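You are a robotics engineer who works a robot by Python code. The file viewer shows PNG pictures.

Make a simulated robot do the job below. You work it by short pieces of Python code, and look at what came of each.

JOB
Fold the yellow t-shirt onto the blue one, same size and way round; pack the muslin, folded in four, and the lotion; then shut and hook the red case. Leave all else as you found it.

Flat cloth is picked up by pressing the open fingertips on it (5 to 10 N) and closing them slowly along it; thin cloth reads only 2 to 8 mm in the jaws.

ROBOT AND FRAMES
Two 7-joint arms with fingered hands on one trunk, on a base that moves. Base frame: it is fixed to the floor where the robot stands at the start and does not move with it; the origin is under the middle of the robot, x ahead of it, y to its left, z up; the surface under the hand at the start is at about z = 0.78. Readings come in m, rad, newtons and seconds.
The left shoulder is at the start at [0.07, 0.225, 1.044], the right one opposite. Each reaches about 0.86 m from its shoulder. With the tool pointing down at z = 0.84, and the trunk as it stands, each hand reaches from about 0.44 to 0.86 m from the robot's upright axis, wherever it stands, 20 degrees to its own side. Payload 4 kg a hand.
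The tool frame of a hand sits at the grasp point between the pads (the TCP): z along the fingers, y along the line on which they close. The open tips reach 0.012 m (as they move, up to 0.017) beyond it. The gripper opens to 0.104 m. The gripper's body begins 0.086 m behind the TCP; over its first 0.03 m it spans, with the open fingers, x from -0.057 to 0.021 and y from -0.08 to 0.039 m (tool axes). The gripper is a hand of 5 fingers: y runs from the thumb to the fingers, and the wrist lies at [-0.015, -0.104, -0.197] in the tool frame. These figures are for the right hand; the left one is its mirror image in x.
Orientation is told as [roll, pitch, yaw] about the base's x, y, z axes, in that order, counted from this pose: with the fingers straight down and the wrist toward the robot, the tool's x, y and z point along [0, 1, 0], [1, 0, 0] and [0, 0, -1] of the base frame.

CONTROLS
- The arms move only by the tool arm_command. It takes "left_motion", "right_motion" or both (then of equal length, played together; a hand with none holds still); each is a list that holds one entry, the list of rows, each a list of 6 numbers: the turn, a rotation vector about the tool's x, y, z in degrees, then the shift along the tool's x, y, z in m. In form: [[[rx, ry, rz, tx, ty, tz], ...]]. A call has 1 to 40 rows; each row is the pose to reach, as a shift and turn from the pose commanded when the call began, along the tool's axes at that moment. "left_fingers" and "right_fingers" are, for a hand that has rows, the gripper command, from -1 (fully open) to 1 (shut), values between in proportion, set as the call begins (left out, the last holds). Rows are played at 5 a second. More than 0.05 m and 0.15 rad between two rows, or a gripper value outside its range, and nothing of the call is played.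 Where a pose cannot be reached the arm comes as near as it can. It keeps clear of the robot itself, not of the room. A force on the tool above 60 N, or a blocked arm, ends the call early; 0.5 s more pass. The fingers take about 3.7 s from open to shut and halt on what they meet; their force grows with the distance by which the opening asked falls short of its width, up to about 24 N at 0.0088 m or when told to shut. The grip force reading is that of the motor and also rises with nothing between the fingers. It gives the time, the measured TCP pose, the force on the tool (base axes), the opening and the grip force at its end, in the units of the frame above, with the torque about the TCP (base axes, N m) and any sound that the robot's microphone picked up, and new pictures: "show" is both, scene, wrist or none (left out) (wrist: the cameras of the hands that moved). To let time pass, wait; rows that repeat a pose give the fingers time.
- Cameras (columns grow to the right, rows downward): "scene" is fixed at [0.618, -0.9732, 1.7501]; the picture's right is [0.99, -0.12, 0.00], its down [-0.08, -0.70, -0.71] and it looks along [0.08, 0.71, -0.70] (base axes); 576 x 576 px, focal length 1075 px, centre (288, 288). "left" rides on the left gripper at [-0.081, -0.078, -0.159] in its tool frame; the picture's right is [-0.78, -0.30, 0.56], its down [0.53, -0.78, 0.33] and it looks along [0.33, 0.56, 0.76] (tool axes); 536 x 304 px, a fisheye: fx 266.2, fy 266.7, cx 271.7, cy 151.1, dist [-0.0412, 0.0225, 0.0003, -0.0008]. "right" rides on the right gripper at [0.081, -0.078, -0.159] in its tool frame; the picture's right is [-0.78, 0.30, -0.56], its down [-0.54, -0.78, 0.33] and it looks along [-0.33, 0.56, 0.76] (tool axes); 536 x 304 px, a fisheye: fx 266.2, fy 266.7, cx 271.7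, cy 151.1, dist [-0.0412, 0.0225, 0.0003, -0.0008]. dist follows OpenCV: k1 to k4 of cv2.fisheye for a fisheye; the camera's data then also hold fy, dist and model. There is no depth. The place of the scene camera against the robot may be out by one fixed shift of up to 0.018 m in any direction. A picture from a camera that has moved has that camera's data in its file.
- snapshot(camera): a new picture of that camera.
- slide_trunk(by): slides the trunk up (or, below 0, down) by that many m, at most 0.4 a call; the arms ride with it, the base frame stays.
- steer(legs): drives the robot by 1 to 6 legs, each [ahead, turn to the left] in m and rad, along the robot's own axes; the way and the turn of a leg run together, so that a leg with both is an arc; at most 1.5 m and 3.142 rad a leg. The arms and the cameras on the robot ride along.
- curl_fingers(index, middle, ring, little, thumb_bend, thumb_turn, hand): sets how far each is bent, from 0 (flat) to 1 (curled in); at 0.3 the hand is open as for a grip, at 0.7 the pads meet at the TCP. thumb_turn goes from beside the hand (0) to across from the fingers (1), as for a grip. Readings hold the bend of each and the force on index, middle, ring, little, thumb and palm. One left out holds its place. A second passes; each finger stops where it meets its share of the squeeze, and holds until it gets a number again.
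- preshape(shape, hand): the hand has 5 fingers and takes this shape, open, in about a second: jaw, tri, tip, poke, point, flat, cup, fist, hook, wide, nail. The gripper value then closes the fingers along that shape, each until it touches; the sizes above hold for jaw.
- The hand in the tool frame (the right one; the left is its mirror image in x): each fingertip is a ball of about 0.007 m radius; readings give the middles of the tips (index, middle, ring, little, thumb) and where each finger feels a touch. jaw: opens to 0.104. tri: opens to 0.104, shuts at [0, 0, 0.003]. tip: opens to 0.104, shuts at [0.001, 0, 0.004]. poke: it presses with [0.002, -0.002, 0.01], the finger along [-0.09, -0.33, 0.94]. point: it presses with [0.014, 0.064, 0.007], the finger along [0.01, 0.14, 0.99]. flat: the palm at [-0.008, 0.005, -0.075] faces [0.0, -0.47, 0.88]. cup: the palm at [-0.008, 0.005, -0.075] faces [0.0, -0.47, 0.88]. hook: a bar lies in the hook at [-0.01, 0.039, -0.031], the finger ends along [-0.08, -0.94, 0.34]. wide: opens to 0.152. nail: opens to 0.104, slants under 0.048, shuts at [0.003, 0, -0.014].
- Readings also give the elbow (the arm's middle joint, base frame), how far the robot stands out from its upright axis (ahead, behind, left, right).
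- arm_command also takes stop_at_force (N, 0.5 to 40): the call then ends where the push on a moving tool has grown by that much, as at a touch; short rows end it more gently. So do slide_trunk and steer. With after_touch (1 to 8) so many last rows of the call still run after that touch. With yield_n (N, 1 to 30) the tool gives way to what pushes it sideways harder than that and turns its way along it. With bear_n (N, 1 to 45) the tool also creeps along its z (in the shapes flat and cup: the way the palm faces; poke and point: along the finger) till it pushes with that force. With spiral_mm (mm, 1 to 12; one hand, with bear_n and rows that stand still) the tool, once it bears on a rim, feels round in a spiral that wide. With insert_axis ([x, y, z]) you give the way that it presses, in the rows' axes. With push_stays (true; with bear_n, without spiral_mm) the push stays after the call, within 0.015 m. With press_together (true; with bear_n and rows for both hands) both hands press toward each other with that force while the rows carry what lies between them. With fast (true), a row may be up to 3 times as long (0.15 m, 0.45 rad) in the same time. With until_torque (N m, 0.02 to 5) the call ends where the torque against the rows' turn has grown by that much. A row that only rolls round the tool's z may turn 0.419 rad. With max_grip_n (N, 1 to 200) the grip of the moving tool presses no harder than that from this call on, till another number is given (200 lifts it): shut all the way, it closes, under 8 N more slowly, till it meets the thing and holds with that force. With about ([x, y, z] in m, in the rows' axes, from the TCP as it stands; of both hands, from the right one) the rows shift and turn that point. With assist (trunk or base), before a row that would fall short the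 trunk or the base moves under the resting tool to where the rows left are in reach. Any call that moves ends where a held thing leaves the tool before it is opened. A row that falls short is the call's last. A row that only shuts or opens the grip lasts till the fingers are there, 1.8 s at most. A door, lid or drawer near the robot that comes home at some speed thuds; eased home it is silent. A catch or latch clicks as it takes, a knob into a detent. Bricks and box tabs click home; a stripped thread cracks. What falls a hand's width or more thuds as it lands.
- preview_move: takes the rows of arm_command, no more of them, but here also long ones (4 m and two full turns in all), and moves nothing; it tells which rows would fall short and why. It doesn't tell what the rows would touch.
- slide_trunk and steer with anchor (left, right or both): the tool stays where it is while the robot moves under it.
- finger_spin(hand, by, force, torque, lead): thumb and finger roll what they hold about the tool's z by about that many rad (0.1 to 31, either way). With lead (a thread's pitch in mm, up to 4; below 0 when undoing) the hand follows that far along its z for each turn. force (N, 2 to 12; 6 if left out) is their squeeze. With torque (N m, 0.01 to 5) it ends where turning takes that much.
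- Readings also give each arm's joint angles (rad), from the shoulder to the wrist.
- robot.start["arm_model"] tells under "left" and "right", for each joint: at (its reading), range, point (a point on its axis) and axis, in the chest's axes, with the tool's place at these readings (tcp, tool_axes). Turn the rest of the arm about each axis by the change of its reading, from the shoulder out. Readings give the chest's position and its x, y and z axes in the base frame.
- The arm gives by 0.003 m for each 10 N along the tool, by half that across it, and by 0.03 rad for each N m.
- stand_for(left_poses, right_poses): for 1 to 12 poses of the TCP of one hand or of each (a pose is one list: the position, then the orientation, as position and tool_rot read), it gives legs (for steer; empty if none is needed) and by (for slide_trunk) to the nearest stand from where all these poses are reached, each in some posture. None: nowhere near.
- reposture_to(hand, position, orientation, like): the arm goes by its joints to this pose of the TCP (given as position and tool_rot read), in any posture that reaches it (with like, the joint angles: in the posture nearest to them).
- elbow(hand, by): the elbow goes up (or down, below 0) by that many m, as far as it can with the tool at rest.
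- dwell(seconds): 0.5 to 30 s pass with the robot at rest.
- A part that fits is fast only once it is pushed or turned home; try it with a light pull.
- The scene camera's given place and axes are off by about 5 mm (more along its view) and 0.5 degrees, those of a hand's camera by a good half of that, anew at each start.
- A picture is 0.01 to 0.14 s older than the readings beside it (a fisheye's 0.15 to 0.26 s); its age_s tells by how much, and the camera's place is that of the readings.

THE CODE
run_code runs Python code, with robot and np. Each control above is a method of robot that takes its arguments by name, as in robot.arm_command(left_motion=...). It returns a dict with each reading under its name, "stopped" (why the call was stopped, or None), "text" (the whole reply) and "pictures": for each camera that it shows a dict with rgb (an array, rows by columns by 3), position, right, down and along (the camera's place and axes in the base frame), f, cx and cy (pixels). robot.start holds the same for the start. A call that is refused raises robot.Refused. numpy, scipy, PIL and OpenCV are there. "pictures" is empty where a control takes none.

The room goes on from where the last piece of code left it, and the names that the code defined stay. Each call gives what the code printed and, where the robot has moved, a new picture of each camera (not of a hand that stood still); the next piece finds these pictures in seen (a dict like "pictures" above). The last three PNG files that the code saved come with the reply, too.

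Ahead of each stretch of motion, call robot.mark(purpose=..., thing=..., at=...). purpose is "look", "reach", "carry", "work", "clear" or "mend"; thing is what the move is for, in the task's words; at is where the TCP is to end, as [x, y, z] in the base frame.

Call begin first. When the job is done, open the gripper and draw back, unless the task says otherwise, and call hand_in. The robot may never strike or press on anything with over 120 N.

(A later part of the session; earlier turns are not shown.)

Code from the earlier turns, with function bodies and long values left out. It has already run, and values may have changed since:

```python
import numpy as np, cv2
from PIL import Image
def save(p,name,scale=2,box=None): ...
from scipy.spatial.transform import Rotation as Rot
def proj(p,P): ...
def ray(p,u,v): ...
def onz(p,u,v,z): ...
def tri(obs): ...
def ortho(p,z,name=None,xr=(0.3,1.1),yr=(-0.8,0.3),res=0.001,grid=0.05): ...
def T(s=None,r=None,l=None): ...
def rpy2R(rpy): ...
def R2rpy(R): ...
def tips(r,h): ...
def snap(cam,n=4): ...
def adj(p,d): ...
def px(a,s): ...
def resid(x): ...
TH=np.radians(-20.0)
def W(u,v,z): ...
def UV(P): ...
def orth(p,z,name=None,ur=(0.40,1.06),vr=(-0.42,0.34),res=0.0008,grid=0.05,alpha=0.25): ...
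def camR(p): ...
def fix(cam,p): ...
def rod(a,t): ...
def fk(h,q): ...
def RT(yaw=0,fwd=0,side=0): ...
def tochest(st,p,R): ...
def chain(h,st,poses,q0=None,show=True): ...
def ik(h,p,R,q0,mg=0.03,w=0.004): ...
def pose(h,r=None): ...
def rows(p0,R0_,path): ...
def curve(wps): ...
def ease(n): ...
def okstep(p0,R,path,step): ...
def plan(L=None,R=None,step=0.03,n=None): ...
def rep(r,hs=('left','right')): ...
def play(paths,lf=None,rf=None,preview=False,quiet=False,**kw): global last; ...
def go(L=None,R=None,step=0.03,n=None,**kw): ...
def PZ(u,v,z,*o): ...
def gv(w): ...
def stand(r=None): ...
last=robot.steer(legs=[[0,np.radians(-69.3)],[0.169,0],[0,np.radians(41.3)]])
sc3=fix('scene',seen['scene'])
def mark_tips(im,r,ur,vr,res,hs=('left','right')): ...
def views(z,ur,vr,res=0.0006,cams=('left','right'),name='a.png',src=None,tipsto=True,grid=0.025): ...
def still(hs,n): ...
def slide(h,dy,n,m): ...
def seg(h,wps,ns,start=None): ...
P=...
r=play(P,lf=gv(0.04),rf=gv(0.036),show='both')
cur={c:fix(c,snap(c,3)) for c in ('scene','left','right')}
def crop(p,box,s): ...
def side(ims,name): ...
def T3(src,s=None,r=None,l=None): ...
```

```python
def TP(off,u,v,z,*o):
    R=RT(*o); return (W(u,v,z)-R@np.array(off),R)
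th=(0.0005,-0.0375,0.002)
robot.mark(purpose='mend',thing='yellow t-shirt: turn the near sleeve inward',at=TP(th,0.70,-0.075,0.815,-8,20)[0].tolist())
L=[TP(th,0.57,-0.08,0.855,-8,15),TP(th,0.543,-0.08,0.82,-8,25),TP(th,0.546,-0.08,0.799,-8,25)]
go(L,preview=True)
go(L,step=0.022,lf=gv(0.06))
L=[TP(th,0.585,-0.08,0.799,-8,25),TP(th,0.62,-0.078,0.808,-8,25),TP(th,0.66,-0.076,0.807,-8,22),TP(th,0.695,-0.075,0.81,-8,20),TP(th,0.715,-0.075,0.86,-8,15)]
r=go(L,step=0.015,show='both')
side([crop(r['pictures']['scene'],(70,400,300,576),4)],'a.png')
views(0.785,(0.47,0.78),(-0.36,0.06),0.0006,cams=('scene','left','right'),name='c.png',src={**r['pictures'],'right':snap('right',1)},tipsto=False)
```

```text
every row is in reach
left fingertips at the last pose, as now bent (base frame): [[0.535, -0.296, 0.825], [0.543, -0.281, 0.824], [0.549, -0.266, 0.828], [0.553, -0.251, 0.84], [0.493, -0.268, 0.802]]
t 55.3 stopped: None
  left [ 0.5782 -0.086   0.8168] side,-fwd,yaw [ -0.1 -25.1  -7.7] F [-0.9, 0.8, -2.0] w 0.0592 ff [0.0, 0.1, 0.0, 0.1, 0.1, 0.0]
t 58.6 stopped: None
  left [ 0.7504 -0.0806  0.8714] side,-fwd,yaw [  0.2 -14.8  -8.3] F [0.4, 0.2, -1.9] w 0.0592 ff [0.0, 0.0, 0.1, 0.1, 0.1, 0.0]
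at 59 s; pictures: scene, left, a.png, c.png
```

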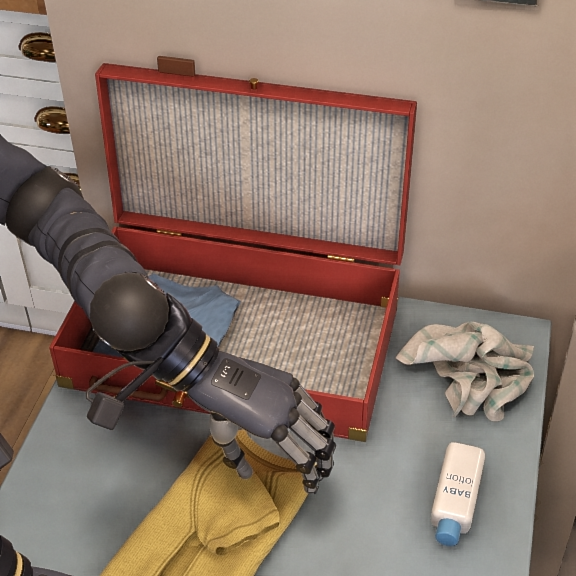

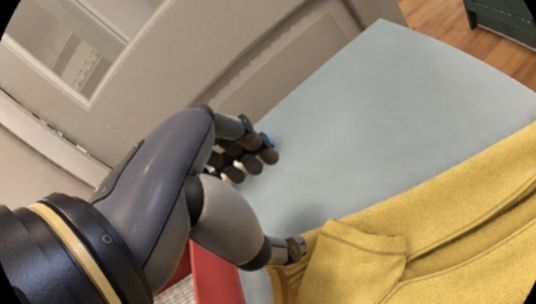

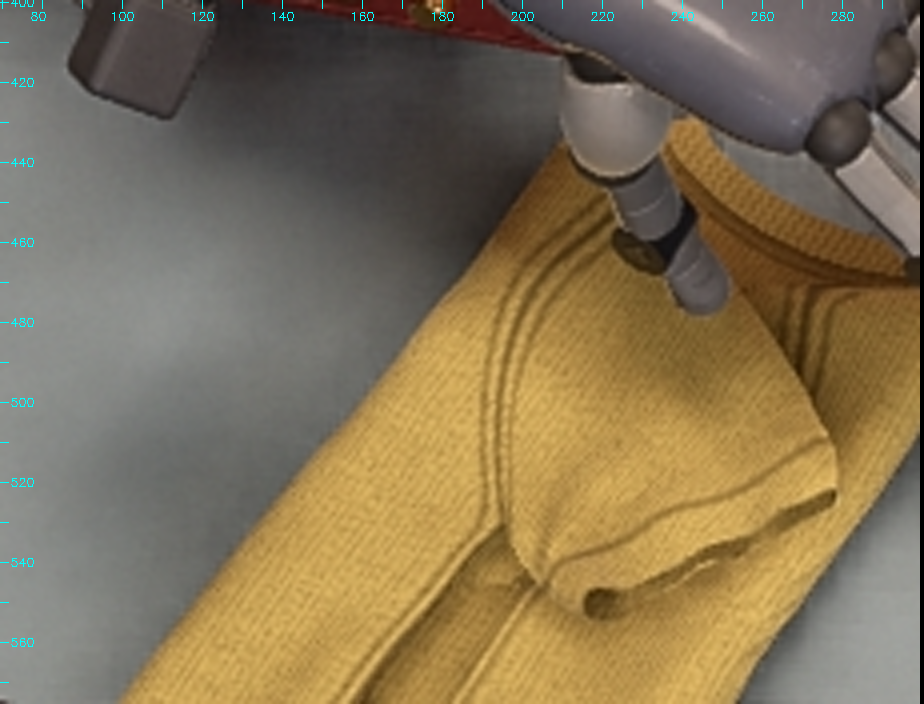

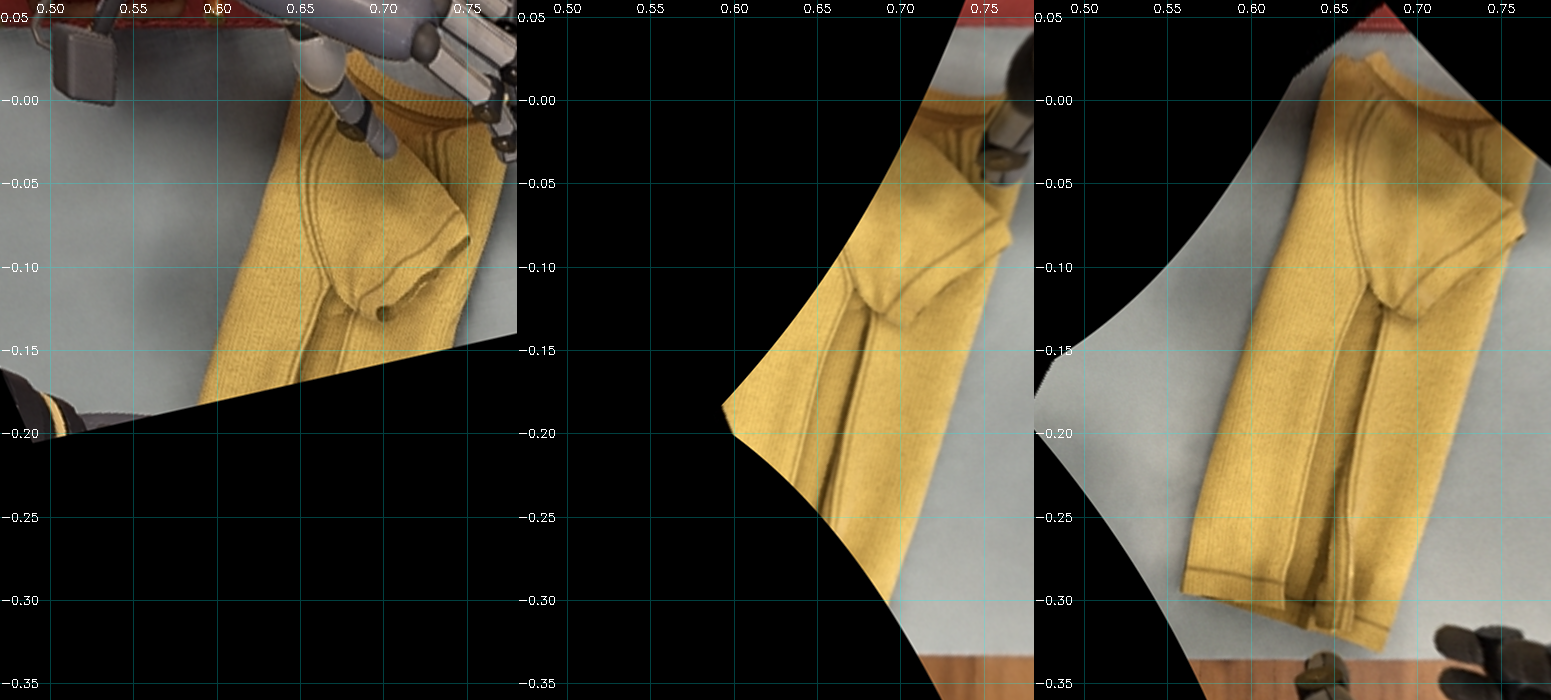

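```python
cur={c:fix(c,snap(c,3)) for c in ('scene','left','right')}
im=orth(cur['right'],0.782,None,(0.52,0.80),(-0.36,0.06),0.0004,grid=0.02,alpha=0.15); side([im],'a.png')
H=np.array([0.619,-0.313]); A=73.7
def ST(s,t,z,yaw,*o):
    a=np.radians(A); return PZ(H[0]+s*np.cos(a)+t*np.sin(a),H[1]+s*np.sin(a)-t*np.cos(a),z,A+yaw,*o)
L=[PZ(0.65,-0.16,0.89,-50),ST(0.022,-0.045,0.84,-170),ST(0.022,-0.045,0.797,-170),ST(0.1,-0.045,0.92,-170,10),ST(0.27,-0.045,0.82,-170,20)]
R=[PZ(0.68,-0.34,0.88,45),ST(0.022,0.045,0.84,0),ST(0.022,0.045,0.797,0),ST(0.1,0.045,0.92,0,-10),ST(0.27,0.045,0.82,0,-20)]
play({'left':L,'right':R},preview=True)
def chainp(h,path,st=None,q=None,show=True):
    st=st or stand(); q=q if q is not None else last[h+'_joint angles']; out=[]
    for p,R in path:
        q,e,mg,ps=ik(h,*tochest(st,p,R),q)
        Rb=Rot.from_euler('z',TH+np.radians(st[2])).as_matrix(); el=UV(Rb@ps[3]+W(st[0],st[1],st[3])); wr=UV(Rb@ps[5]+W(st[0],st[1],st[3]))
        if show: print(h,round(e,3),round(mg,2),q.round(2),'elbow',el.round(2),'wrist',wr.round(2))
    return q
chainp('left',L); chainp('right',R)
```

```text
right hand would fall short: row 5 (row 5: the arm is stretched; short by 0.045 m and 0.035 rad; no clear posture reaches the last pose from here; it does with the base 0.1 m ahead and 0.0 to the left and the trunk moved by -0.3; it does with the tool turned by [0.087, -0.506, 0.122] rad about the base axes; with assist the robot looks for a place from which the rows are in reach)
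left fingertips at the last pose, as now bent (base frame): [[0.577, -0.292, 0.829], [0.592, -0.3, 0.829], [0.608, -0.306, 0.832], [0.622, -0.31, 0.844], [0.613, -0.231, 0.804]]
right fingertips at the last pose, as now bent (base frame): [[0.679, -0.293, 0.808], [0.692, -0.303, 0.808], [0.707, -0.31, 0.812], [0.723, -0.315, 0.824], [0.655, -0.335, 0.827]]
left 0.0 0.72 [ 0.94  0.55 -1.09  1.79  0.86 -1.17  0.35] elbow [0.47 0.21 1.03] wrist [ 0.59 -0.07  1.09]
left 0.0 0.65 [ 1.01  0.25 -1.26  1.45  1.31 -1.06 -0.51] elbow [0.49 0.11 1.03] wrist [ 0.61 -0.18  1.04]
left 0.0 0.64 [ 0.96  0.24 -1.29  1.37  1.3  -0.99 -0.58] elbow [0.48 0.11 1.01] wrist [ 0.61 -0.18  0.99]
left 0.0 0.87 [ 1.02  0.52 -1.1   1.65  1.57 -1.07 -0.64] elbow [0.48 0.2  1.05] wrist [ 0.63 -0.07  1.1 ]
left 0.0 0.78 [ 0.64  0.67 -0.71  1.33  1.84 -1.23 -1.37] elbow [0.41 0.26 0.99] wrist [0.68 0.12 0.97]
right 0.0 0.94 [ 0.98  0.64 -1.02  1.51  1.25 -1.06 -0.26] elbow [ 0.34 -0.57  1.05] wrist [ 0.62 -0.42  1.08]
right 0.0 0.85 [ 1.    0.51 -1.08  1.28  1.54 -1.16 -0.9 ] elbow [ 0.37 -0.54  1.04] wrist [ 0.65 -0.41  1.04]
right 0.0 0.88 [ 0.94  0.47 -1.08  1.19  1.52 -1.1  -0.98] elbow [ 0.37 -0.53  1.02] wrist [ 0.65 -0.41  0.99]
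right 0.0 0.71 [ 1.3   0.31 -1.3   1.2   1.54 -1.26 -0.62] elbow [ 0.44 -0.48  1.12] wrist [ 0.69 -0.3   1.13]
right 0.028 0.03 [ 1.29 -0.37 -1.56  0.33  1.59 -1.09 -0.79] elbow [ 0.45 -0.26  1.11] wrist [ 0.71 -0.12  1.05]
at 59 s; pictures: scene, a.png
```

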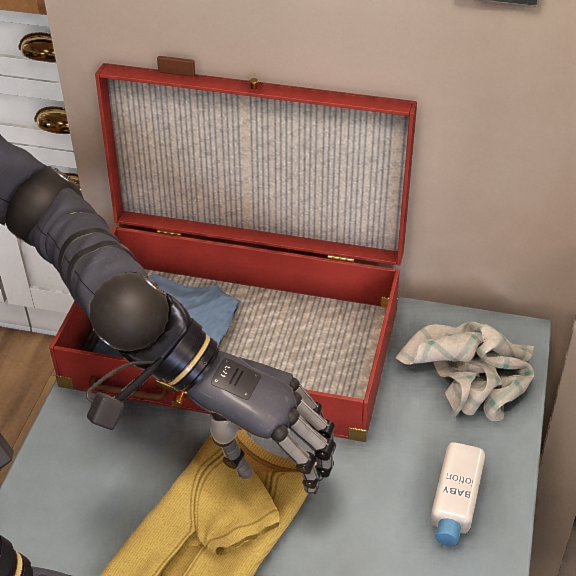

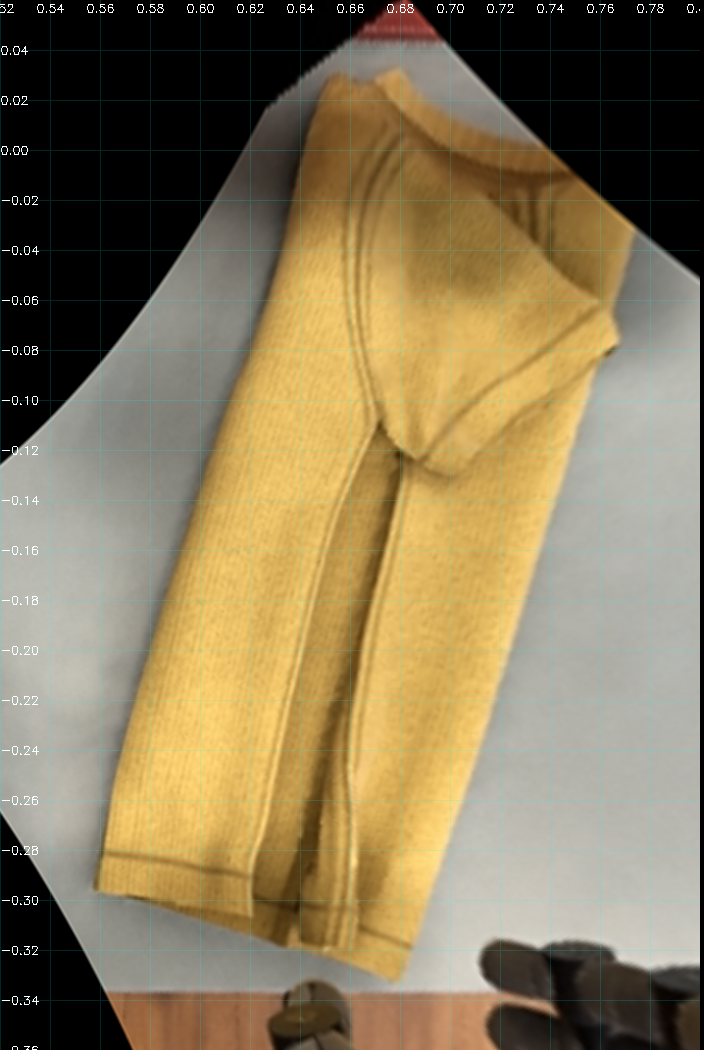

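```python
robot.mark(purpose='reach',thing='yellow t-shirt, hem corners',at=ST(0.0255,0.045,0.795,0)[0].tolist())
L=[PZ(0.65,-0.16,0.88,-60),ST(0.035,-0.052,0.85,-175),ST(0.0255,-0.048,0.818,-180)]
R=[PZ(0.675,-0.32,0.86,50),ST(0.02,0.05,0.84,0),ST(0.0255,0.045,0.818,0)]
go(L,R,preview=True)
r=go(L,R,lf=gv(0.033),rf=gv(0.033),show='both')
views(0.783,(0.50,0.80),(-0.38,-0.1),0.0005,src=r['pictures'])
```

```text
every row is in reach
left fingertips at the last pose, as now bent (base frame): [[0.425, -0.485, 0.815], [0.439, -0.495, 0.815], [0.453, -0.505, 0.819], [0.463, -0.515, 0.831], [0.474, -0.428, 0.815]]
right fingertips at the last pose, as now bent (base frame): [[0.536, -0.488, 0.814], [0.55, -0.498, 0.814], [0.563, -0.507, 0.818], [0.577, -0.515, 0.831], [0.511, -0.533, 0.815]]
t 62.8 stopped: None
  left [ 0.5815 -0.276   0.8187] side,-fwd,yaw [   0.2   -0.2 -106. ] F [0.7, 1.6, 0.5] w 0.0303 ff [0.0, 0.0, 0.0, 0.1, 0.0, 0.1]
  right [ 0.6699 -0.301   0.8175] side,-fwd,yaw [-0.2  0.  73.9] F [0.8, -0.3, 0.2] w 0.0334 ff [0.1, 0.1, 0.0, 0.1, 0.1, 0.0]
at 63 s; pictures: scene, right, left, a.png
```

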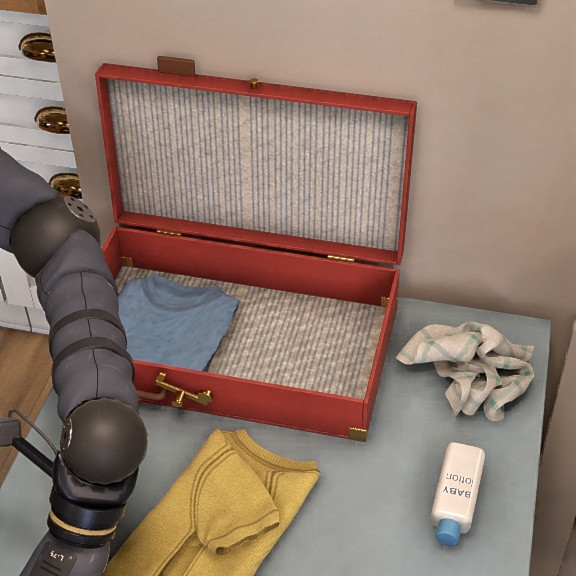

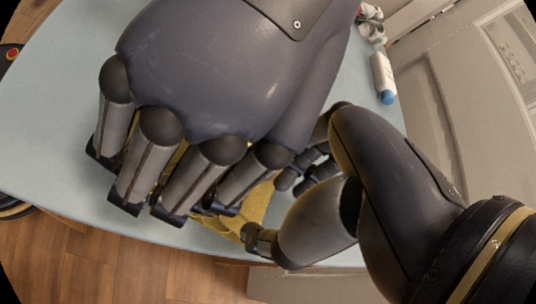

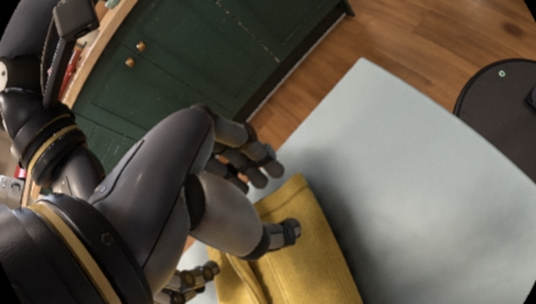

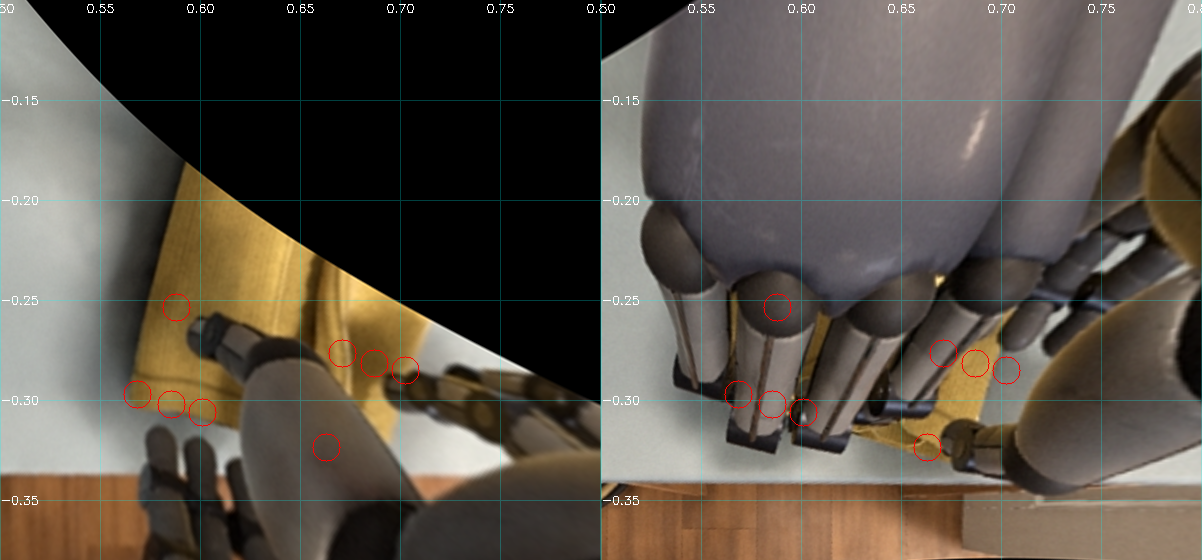

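```python
go([ST(0.0245,-0.047,0.798,-180)],[ST(0.0255,0.045,0.798,0)],step=0.01)
r=play(still(('left','right'),5),bear_n=7)
robot.mark(purpose='work',thing='yellow t-shirt: fold the hem up to the collar',at=ST(0.26,0.045,0.81,0)[0].tolist())
r=play({'left':slide('left',-0.015,9,6),'right':slide('right',0.019,9,6)},lf=1,rf=1,bear_n=7,show='both')
save(r['pictures']['left'],'a.png',4,(150,100,400,300)); save(r['pictures']['right'],'b.png',4,(150,100,400,300))
```

```text
t 63.9 stopped: None
  left [ 0.5803 -0.2764  0.798 ] side,-fwd,yaw [ 1.000e-01 -2.000e-01 -1.065e+02] F [-0.7, 1.4, -0.1] w 0.0303 ff [0.0, 0.1, 0.1, 0.0, 0.0, 0.1]
  right [ 0.6693 -0.3009  0.7986] side,-fwd,yaw [-0.2 -0.1 73.9] F [0.8, -1.1, 1.1] w 0.0334 ff [0.0, 0.0, 0.0, 0.0, 0.1, 0.0]
t 65.6 stopped: None
  left [ 0.5803 -0.2765  0.7928] side,-fwd,yaw [   0.3    0.  -106.5] F [2.1, 1.8, 4.7] w 0.0339 ff [0.0, 0.1, 0.1, 0.0, 0.1, 0.0]
  right [ 0.6688 -0.3005  0.7934] side,-fwd,yaw [-0.  -0.1 73.9] F [0.1, -1.3, 4.6] w 0.0334 ff [0.0, 0.0, 0.0, 0.0, 0.1, 0.1]
t 68.1 stopped: None
  left [ 0.5841 -0.2639  0.7928] side,-fwd,yaw [   0.4   -0.6 -106.5] F [-1.5, -0.1, 8.3] w 0.0072 ff [0.0, 0.1, 0.1, 0.0, 0.0, 0.0]
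  right [ 0.6742 -0.2834  0.7932] side,-fwd,yaw [-0.1 -0.3 73.5] F [-1.0, -1.7, 7.8] w 0.0 ff [0.0, 0.0, 0.1, 0.0, 0.1, 0.0]
at 68 s; pictures: scene, right, left, a.png, b.png
```

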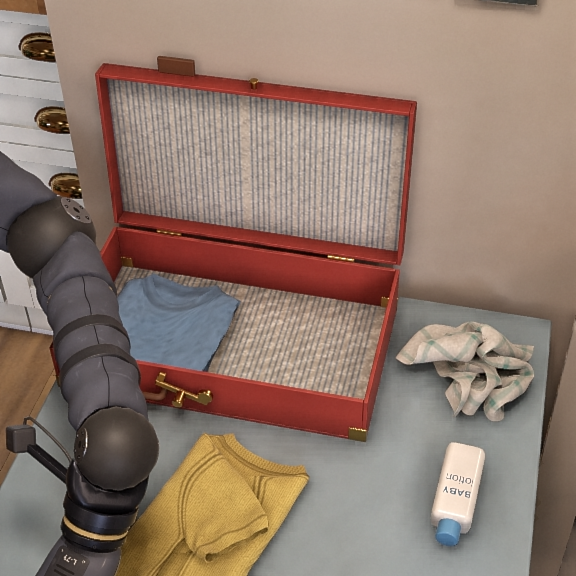

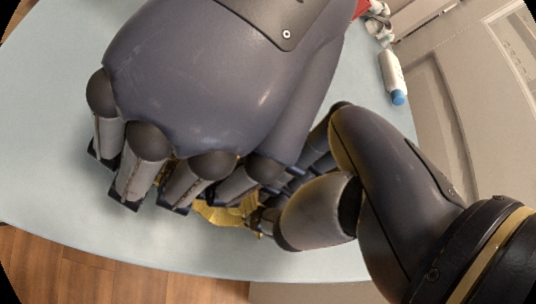

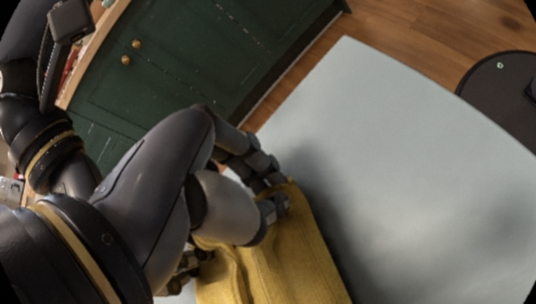

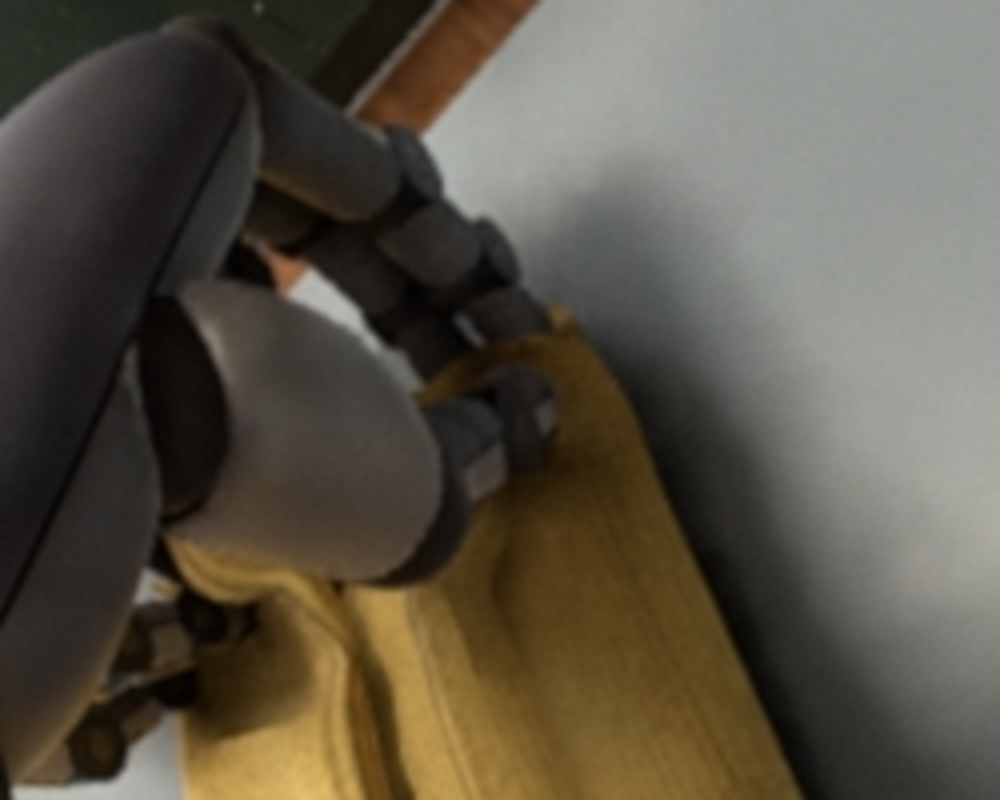

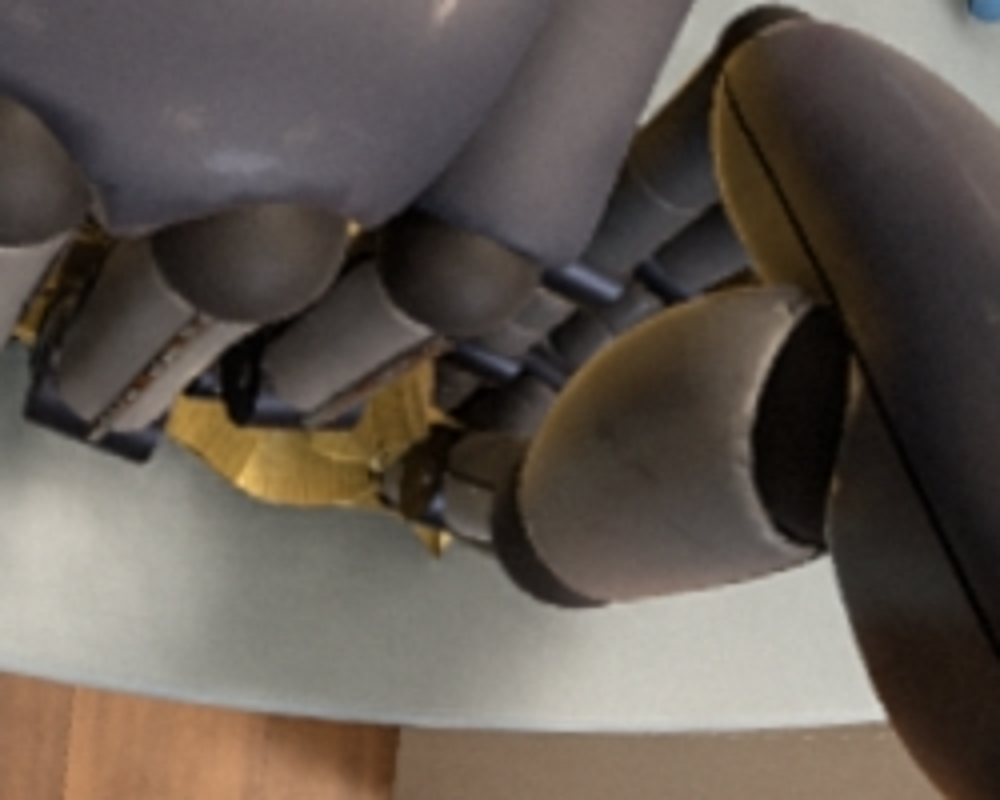

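```python
sz=[(0.036,0.83),(0.06,0.885),(0.115,0.925)]
L=[ST(s,-0.047,z,-180,f) for (s,z),f in zip(sz,(0,2,5))]
R=[ST(s+0.003,0.045,z,0,0) for s,z in sz]
r=go(L,R,step=0.022,show='both')
save(r['pictures']['left'],'a.png',2.5)
views(0.783,(0.50,0.85),(-0.3,0.08),0.0006,cams=('scene','left'),name='c.png',src=r['pictures'])
```

```text
t 70.4 stopped: None
  left [ 0.607  -0.1888  0.9211] side,-fwd,yaw [  -0.5   -4.4 -106.3] F [-1.1, 1.3, -0.6] w 0.0059 ff [0.1, 0.0, 0.0, 0.0, 0.0, 0.0]
  right [ 0.6962 -0.212   0.9201] side,-fwd,yaw [ 0.2  0.  74. ] F [-0.2, 0.9, -1.0] w 0.0 ff [0.1, 0.1, 0.0, 0.0, 0.0, 0.1]
at 71 s; pictures: scene, right, left, a.png, c.png
```

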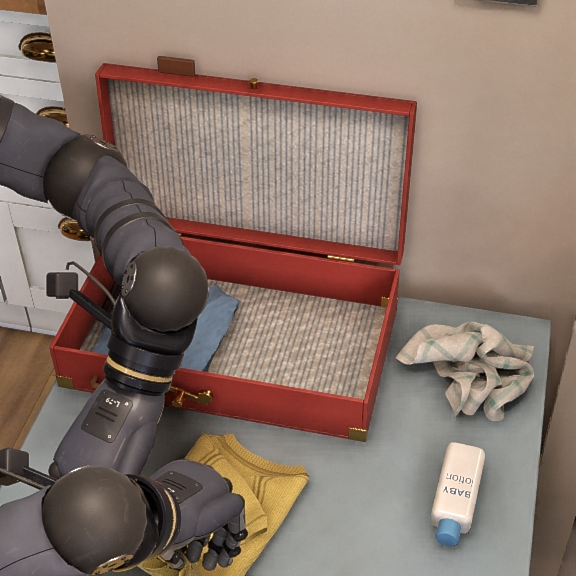

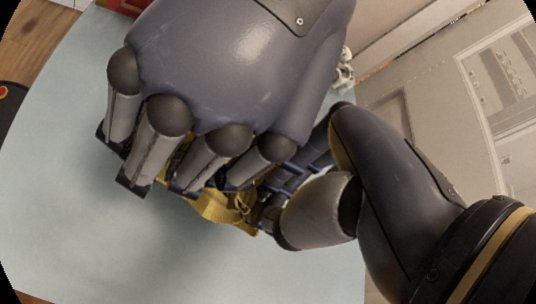

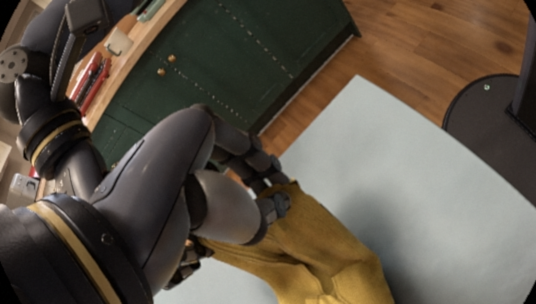

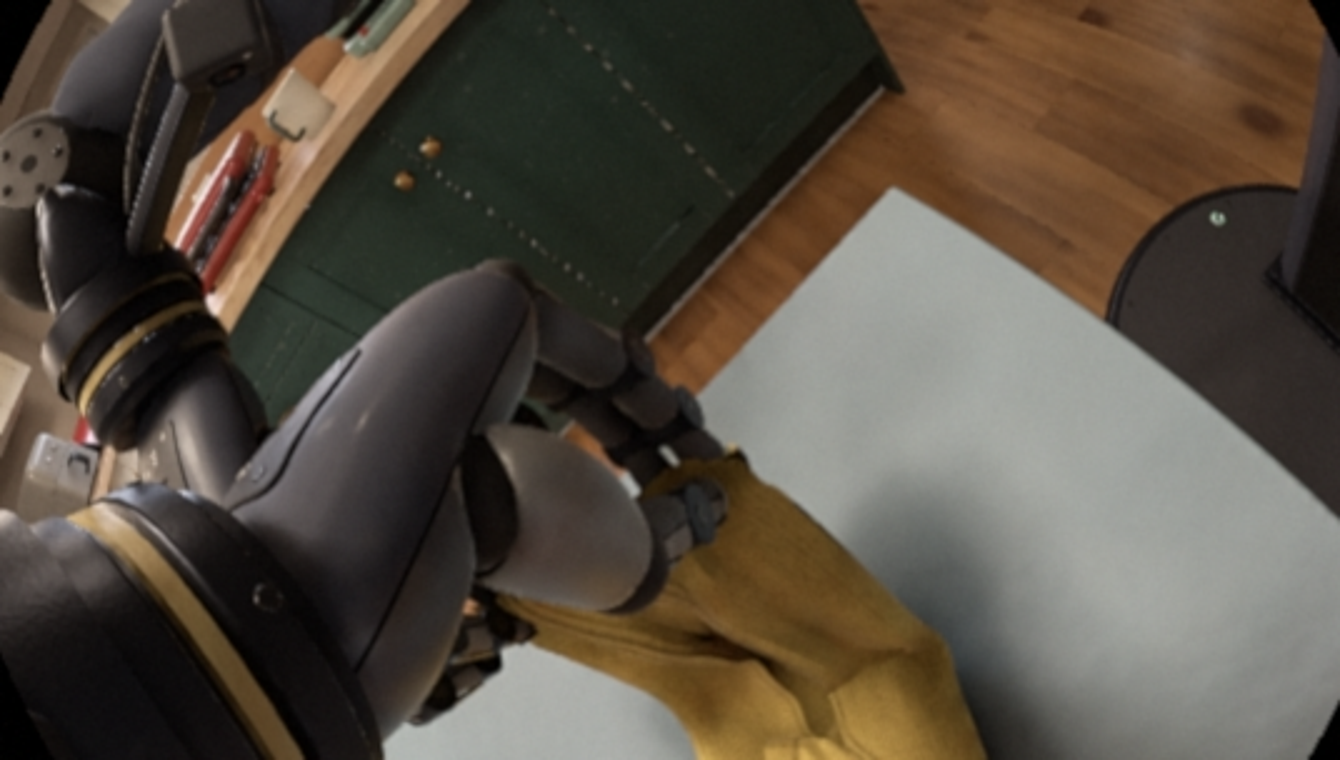

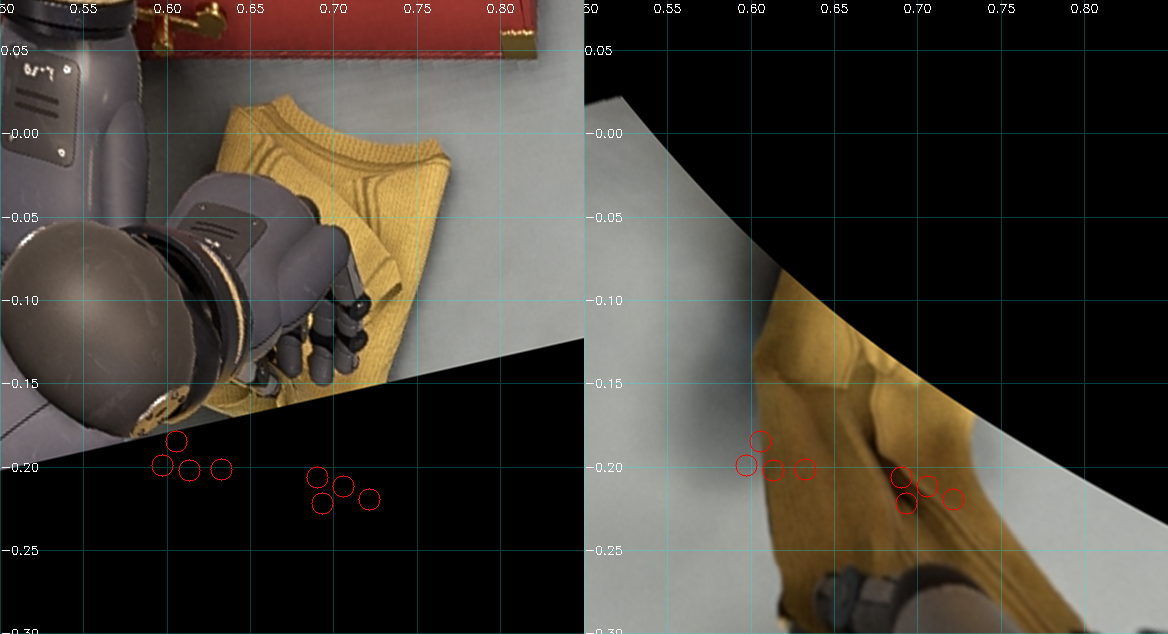

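```python
sz=[(0.17,0.918),(0.225,0.885),(0.258,0.845),(0.269,0.814)]
L=[ST(s,-0.052,z,-180,f) for (s,z),f in zip(sz,(9,14,19,22))]
R=[ST(s+0.003,0.040,z,0,f) for (s,z),f in zip(sz,(-2,-5,-8,-10))]
go(L,R,step=0.02,preview=True)
r=go(L,R,step=0.02,show='both')
save(r['pictures']['left'],'a.png',2.5);save(r['pictures']['right'],'b.png',2.5)
views(0.785,(0.50,0.85),(-0.3,0.08),0.0006,cams=('scene','left'),name='c.png',src=r['pictures'])
```

```text
right hand would fall short: row 10, 11 (row 10: the arm would meet the robot's body; short by 0.013 m and 0.017 rad; the last pose is in reach with the trunk moved by -0.1 m; with assist the robot looks for a place from which the rows are in reach)
left fingertips at the last pose, as now bent (base frame): [[0.58, -0.265, 0.815], [0.593, -0.274, 0.814], [0.612, -0.279, 0.815], [0.626, -0.285, 0.827], [0.592, -0.255, 0.813]]
right fingertips at the last pose, as now bent (base frame): [[0.664, -0.303, 0.809], [0.676, -0.314, 0.809], [0.69, -0.326, 0.813], [0.704, -0.332, 0.825], [0.661, -0.318, 0.811]]
t 73.7 stopped: None
  left [ 0.6439 -0.0495  0.825 ] side,-fwd,yaw [   0.   -20.5 -106.3] F [0.4, 0.4, 0.2] w 0.0003 ff [0.0, 0.1, 0.0, 0.0, 0.1, 0.1]
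  right [ 0.7321 -0.0745  0.8367] side,-fwd,yaw [ 0.1  8.3 73.7] F [-0.7, 0.3, -0.5] w 0.0 ff [0.1, 0.0, 0.1, 0.0, 0.0, 0.0]
at 74 s; hardest press of base, trunk or arm so far: 42 N; pictures: scene, right, left, a.png, b.png, c.png
```

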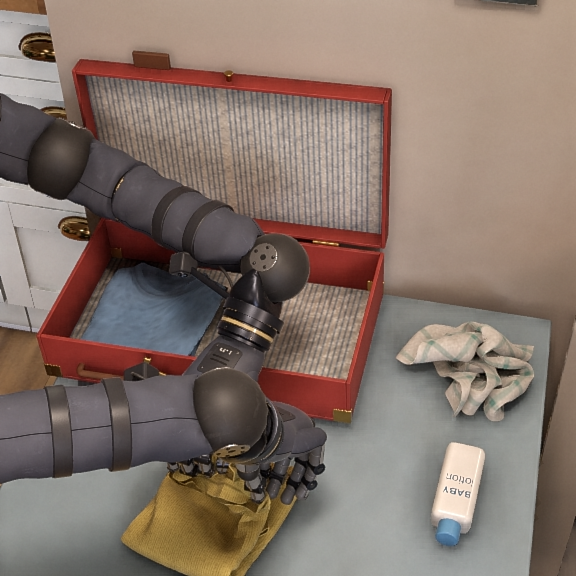

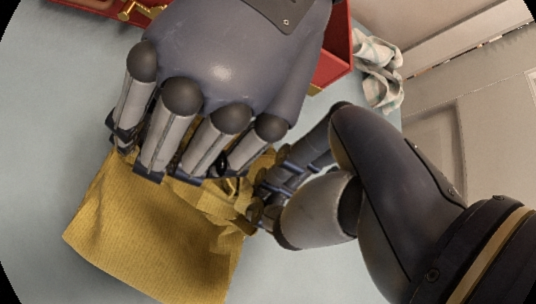

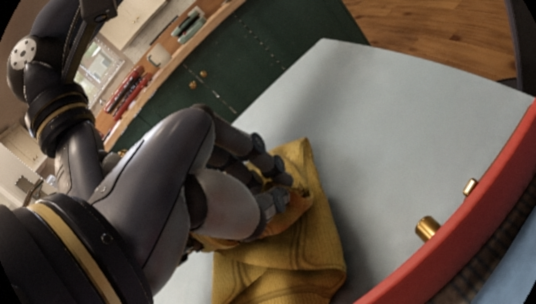

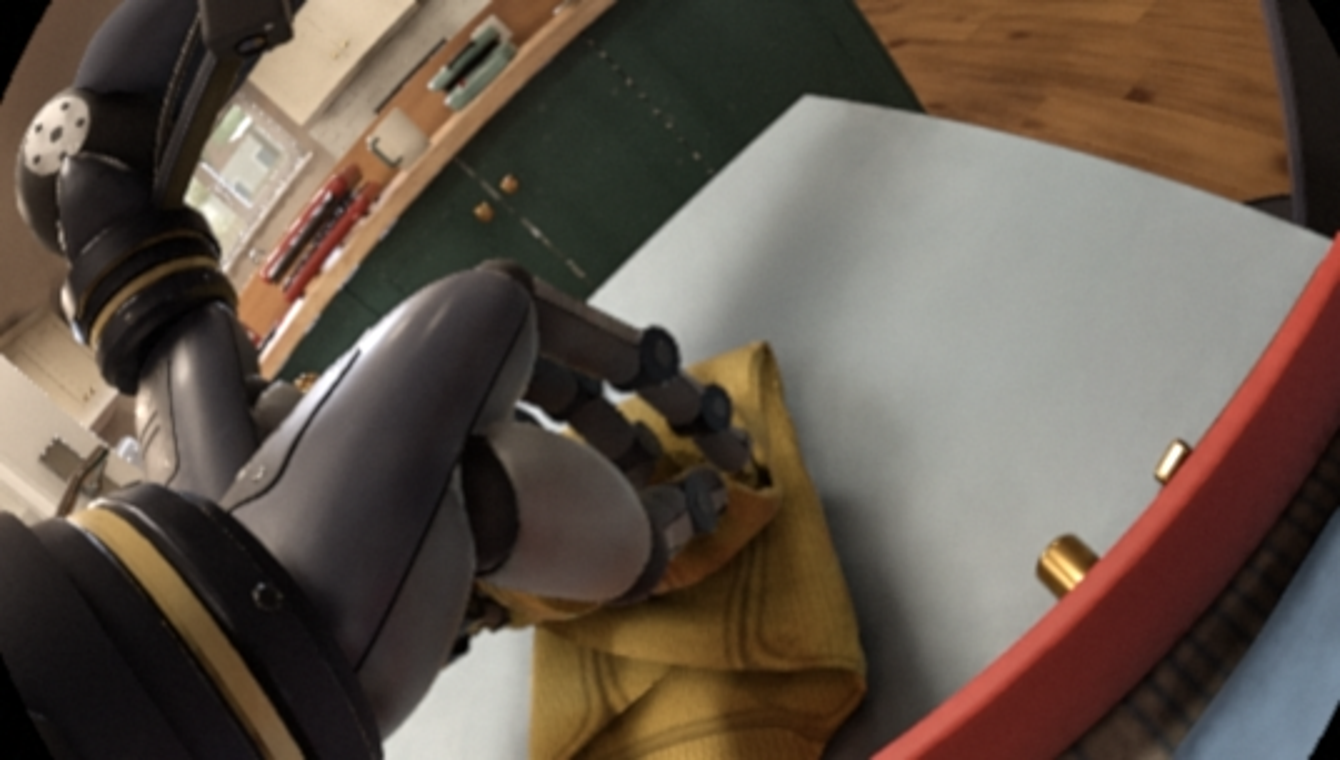

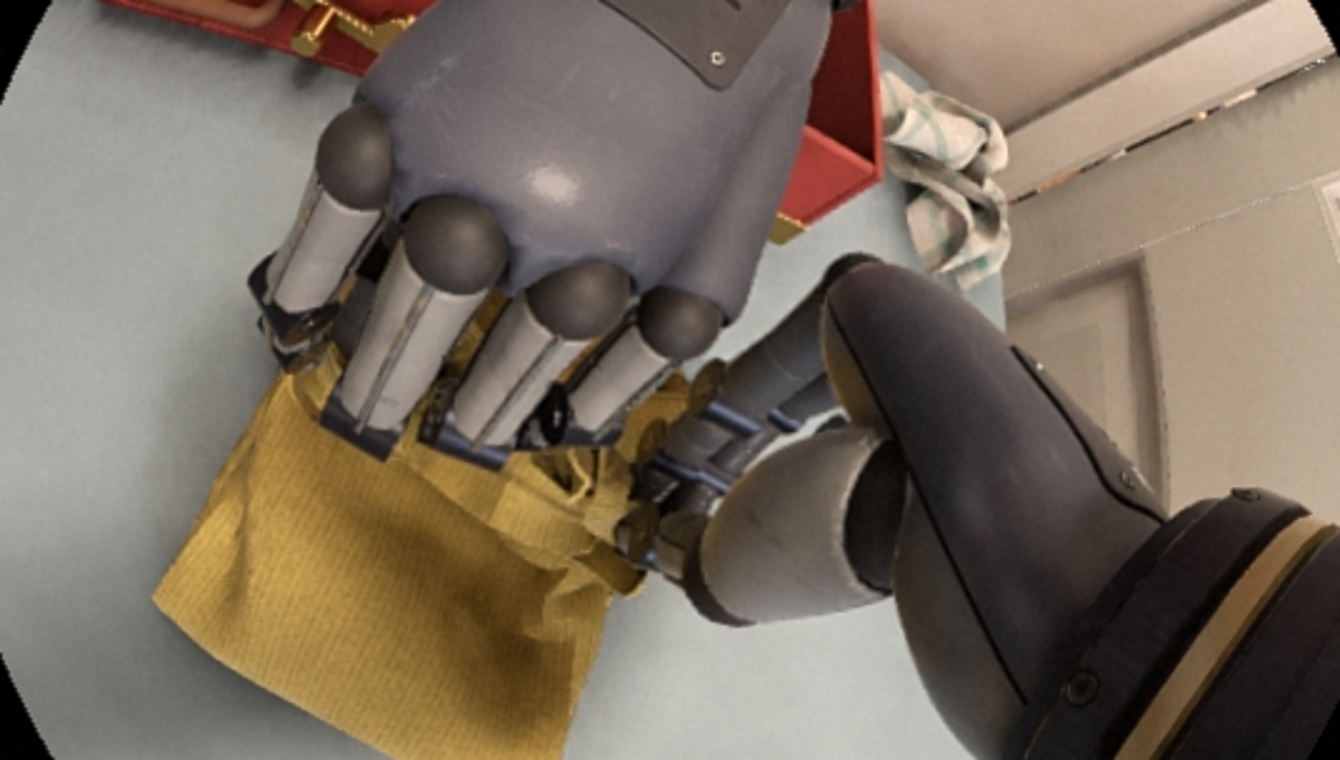

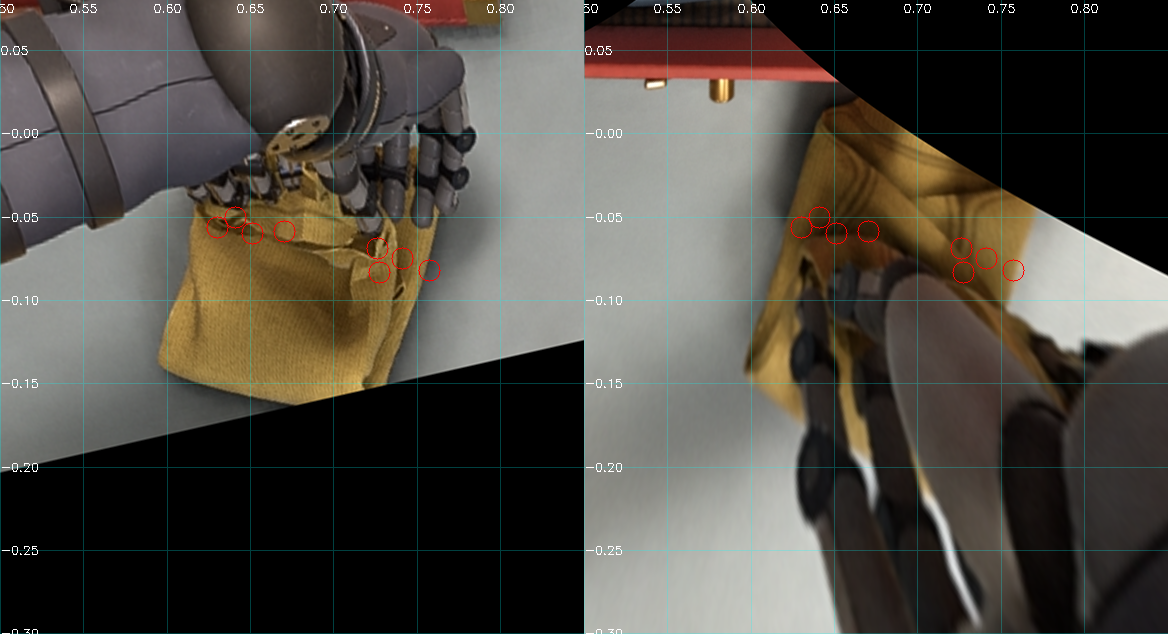

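```python
print(last['text'])
print('elbows',UV(last['left_elbow']),UV(last['right_elbow']))
cur={c:fix(c,snap(c,3)) for c in ('scene','left','right')}
save(cur['scene'],'a.png',2); save(sc3,'b.png',2)
```

```text
clock: 73.7
left_position: [0.5881, -0.2667, 0.825]
left_tool_rot: [0.0, -0.358, -2.204]
left_contact_force: [0.4, 0.4, 0.2]
left_moment: [0.04, -0.01, 0.1]
left_grip_width: 0.0003
left_grip_force: 23.8
left_shape: jaw
left_bend: [0.65, 0.7, 0.71, 0.71, 0.73, 1.0]
left_finger forces: [0.0, 0.1, 0.0, 0.0, 0.1, 0.1]
left_fingertips: [[-0.0109, 0.0095, 0.005], [0.0106, 0.0072, 0.0042], [0.0282, 0.0012, 0.0004], [0.042, 0.0042, -0.0119], [-0.002, 0.0016, -0.0001]]
left_joint angles: [0.651, 0.592, -0.616, 1.248, 1.796, -1.454, -1.482]
left_elbow: [0.47, 0.072, 0.981]
right_position: [0.6625, -0.3204, 0.8367]
right_tool_rot: [0.002, 0.145, 0.937]
right_contact_force: [-0.7, 0.3, -0.5]
right_moment: [0.01, -0.11, 0.01]
right_grip_width: 0.0
right_grip_force: 23.6
right_shape: jaw
right_bend: [0.69, 0.71, 0.72, 0.72, 0.7, 1.0]
right_finger forces: [0.1, 0.0, 0.1, 0.0, 0.0, 0.0]
right_fingertips: [[0.0071, 0.0046, 0.0048], [-0.0094, 0.0026, 0.0037], [-0.0265, -0.0001, 0.0007], [-0.0415, 0.0017, -0.0122], [0.0016, -0.0094, 0.0028]]
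right_joint angles: [1.272, -0.351, -1.36, 0.298, 1.583, -1.063, -0.92]
right_elbow: [0.329, -0.412, 1.109]
right hand out of reach, approached as far as the arm can: row 10 (row 10: the arm would meet the robot's body; short by 0.013 m and 0.017 rad)
left joints allow a turn about the tool's z of: [1.745, -3.665]
right joints allow a turn about the tool's z of: [1.396, 0.0]
the left forearm leant on something, up to 42 N
trunk travel left (down, up): [-0.689, 0.251]
robot x, y, heading: [0.0568, -0.1523, -0.496]
stands out: [0.68, 0.27, 0.47, 0.31]
chest position: [0.0552, -0.1638, 1.1943]
chest axes: [[0.8778, -0.479, -0.0013], [0.479, 0.8778, 0.0061], [-0.0018, -0.006, 1.0]]
hardest press of base, trunk or arm so far: 42 N
elbows [0.417  0.2284 0.981 ] [ 0.4501 -0.2746  1.109 ]
at 75 s; hardest press of base, trunk or arm so far: 42 N; pictures: a.png, b.png
```

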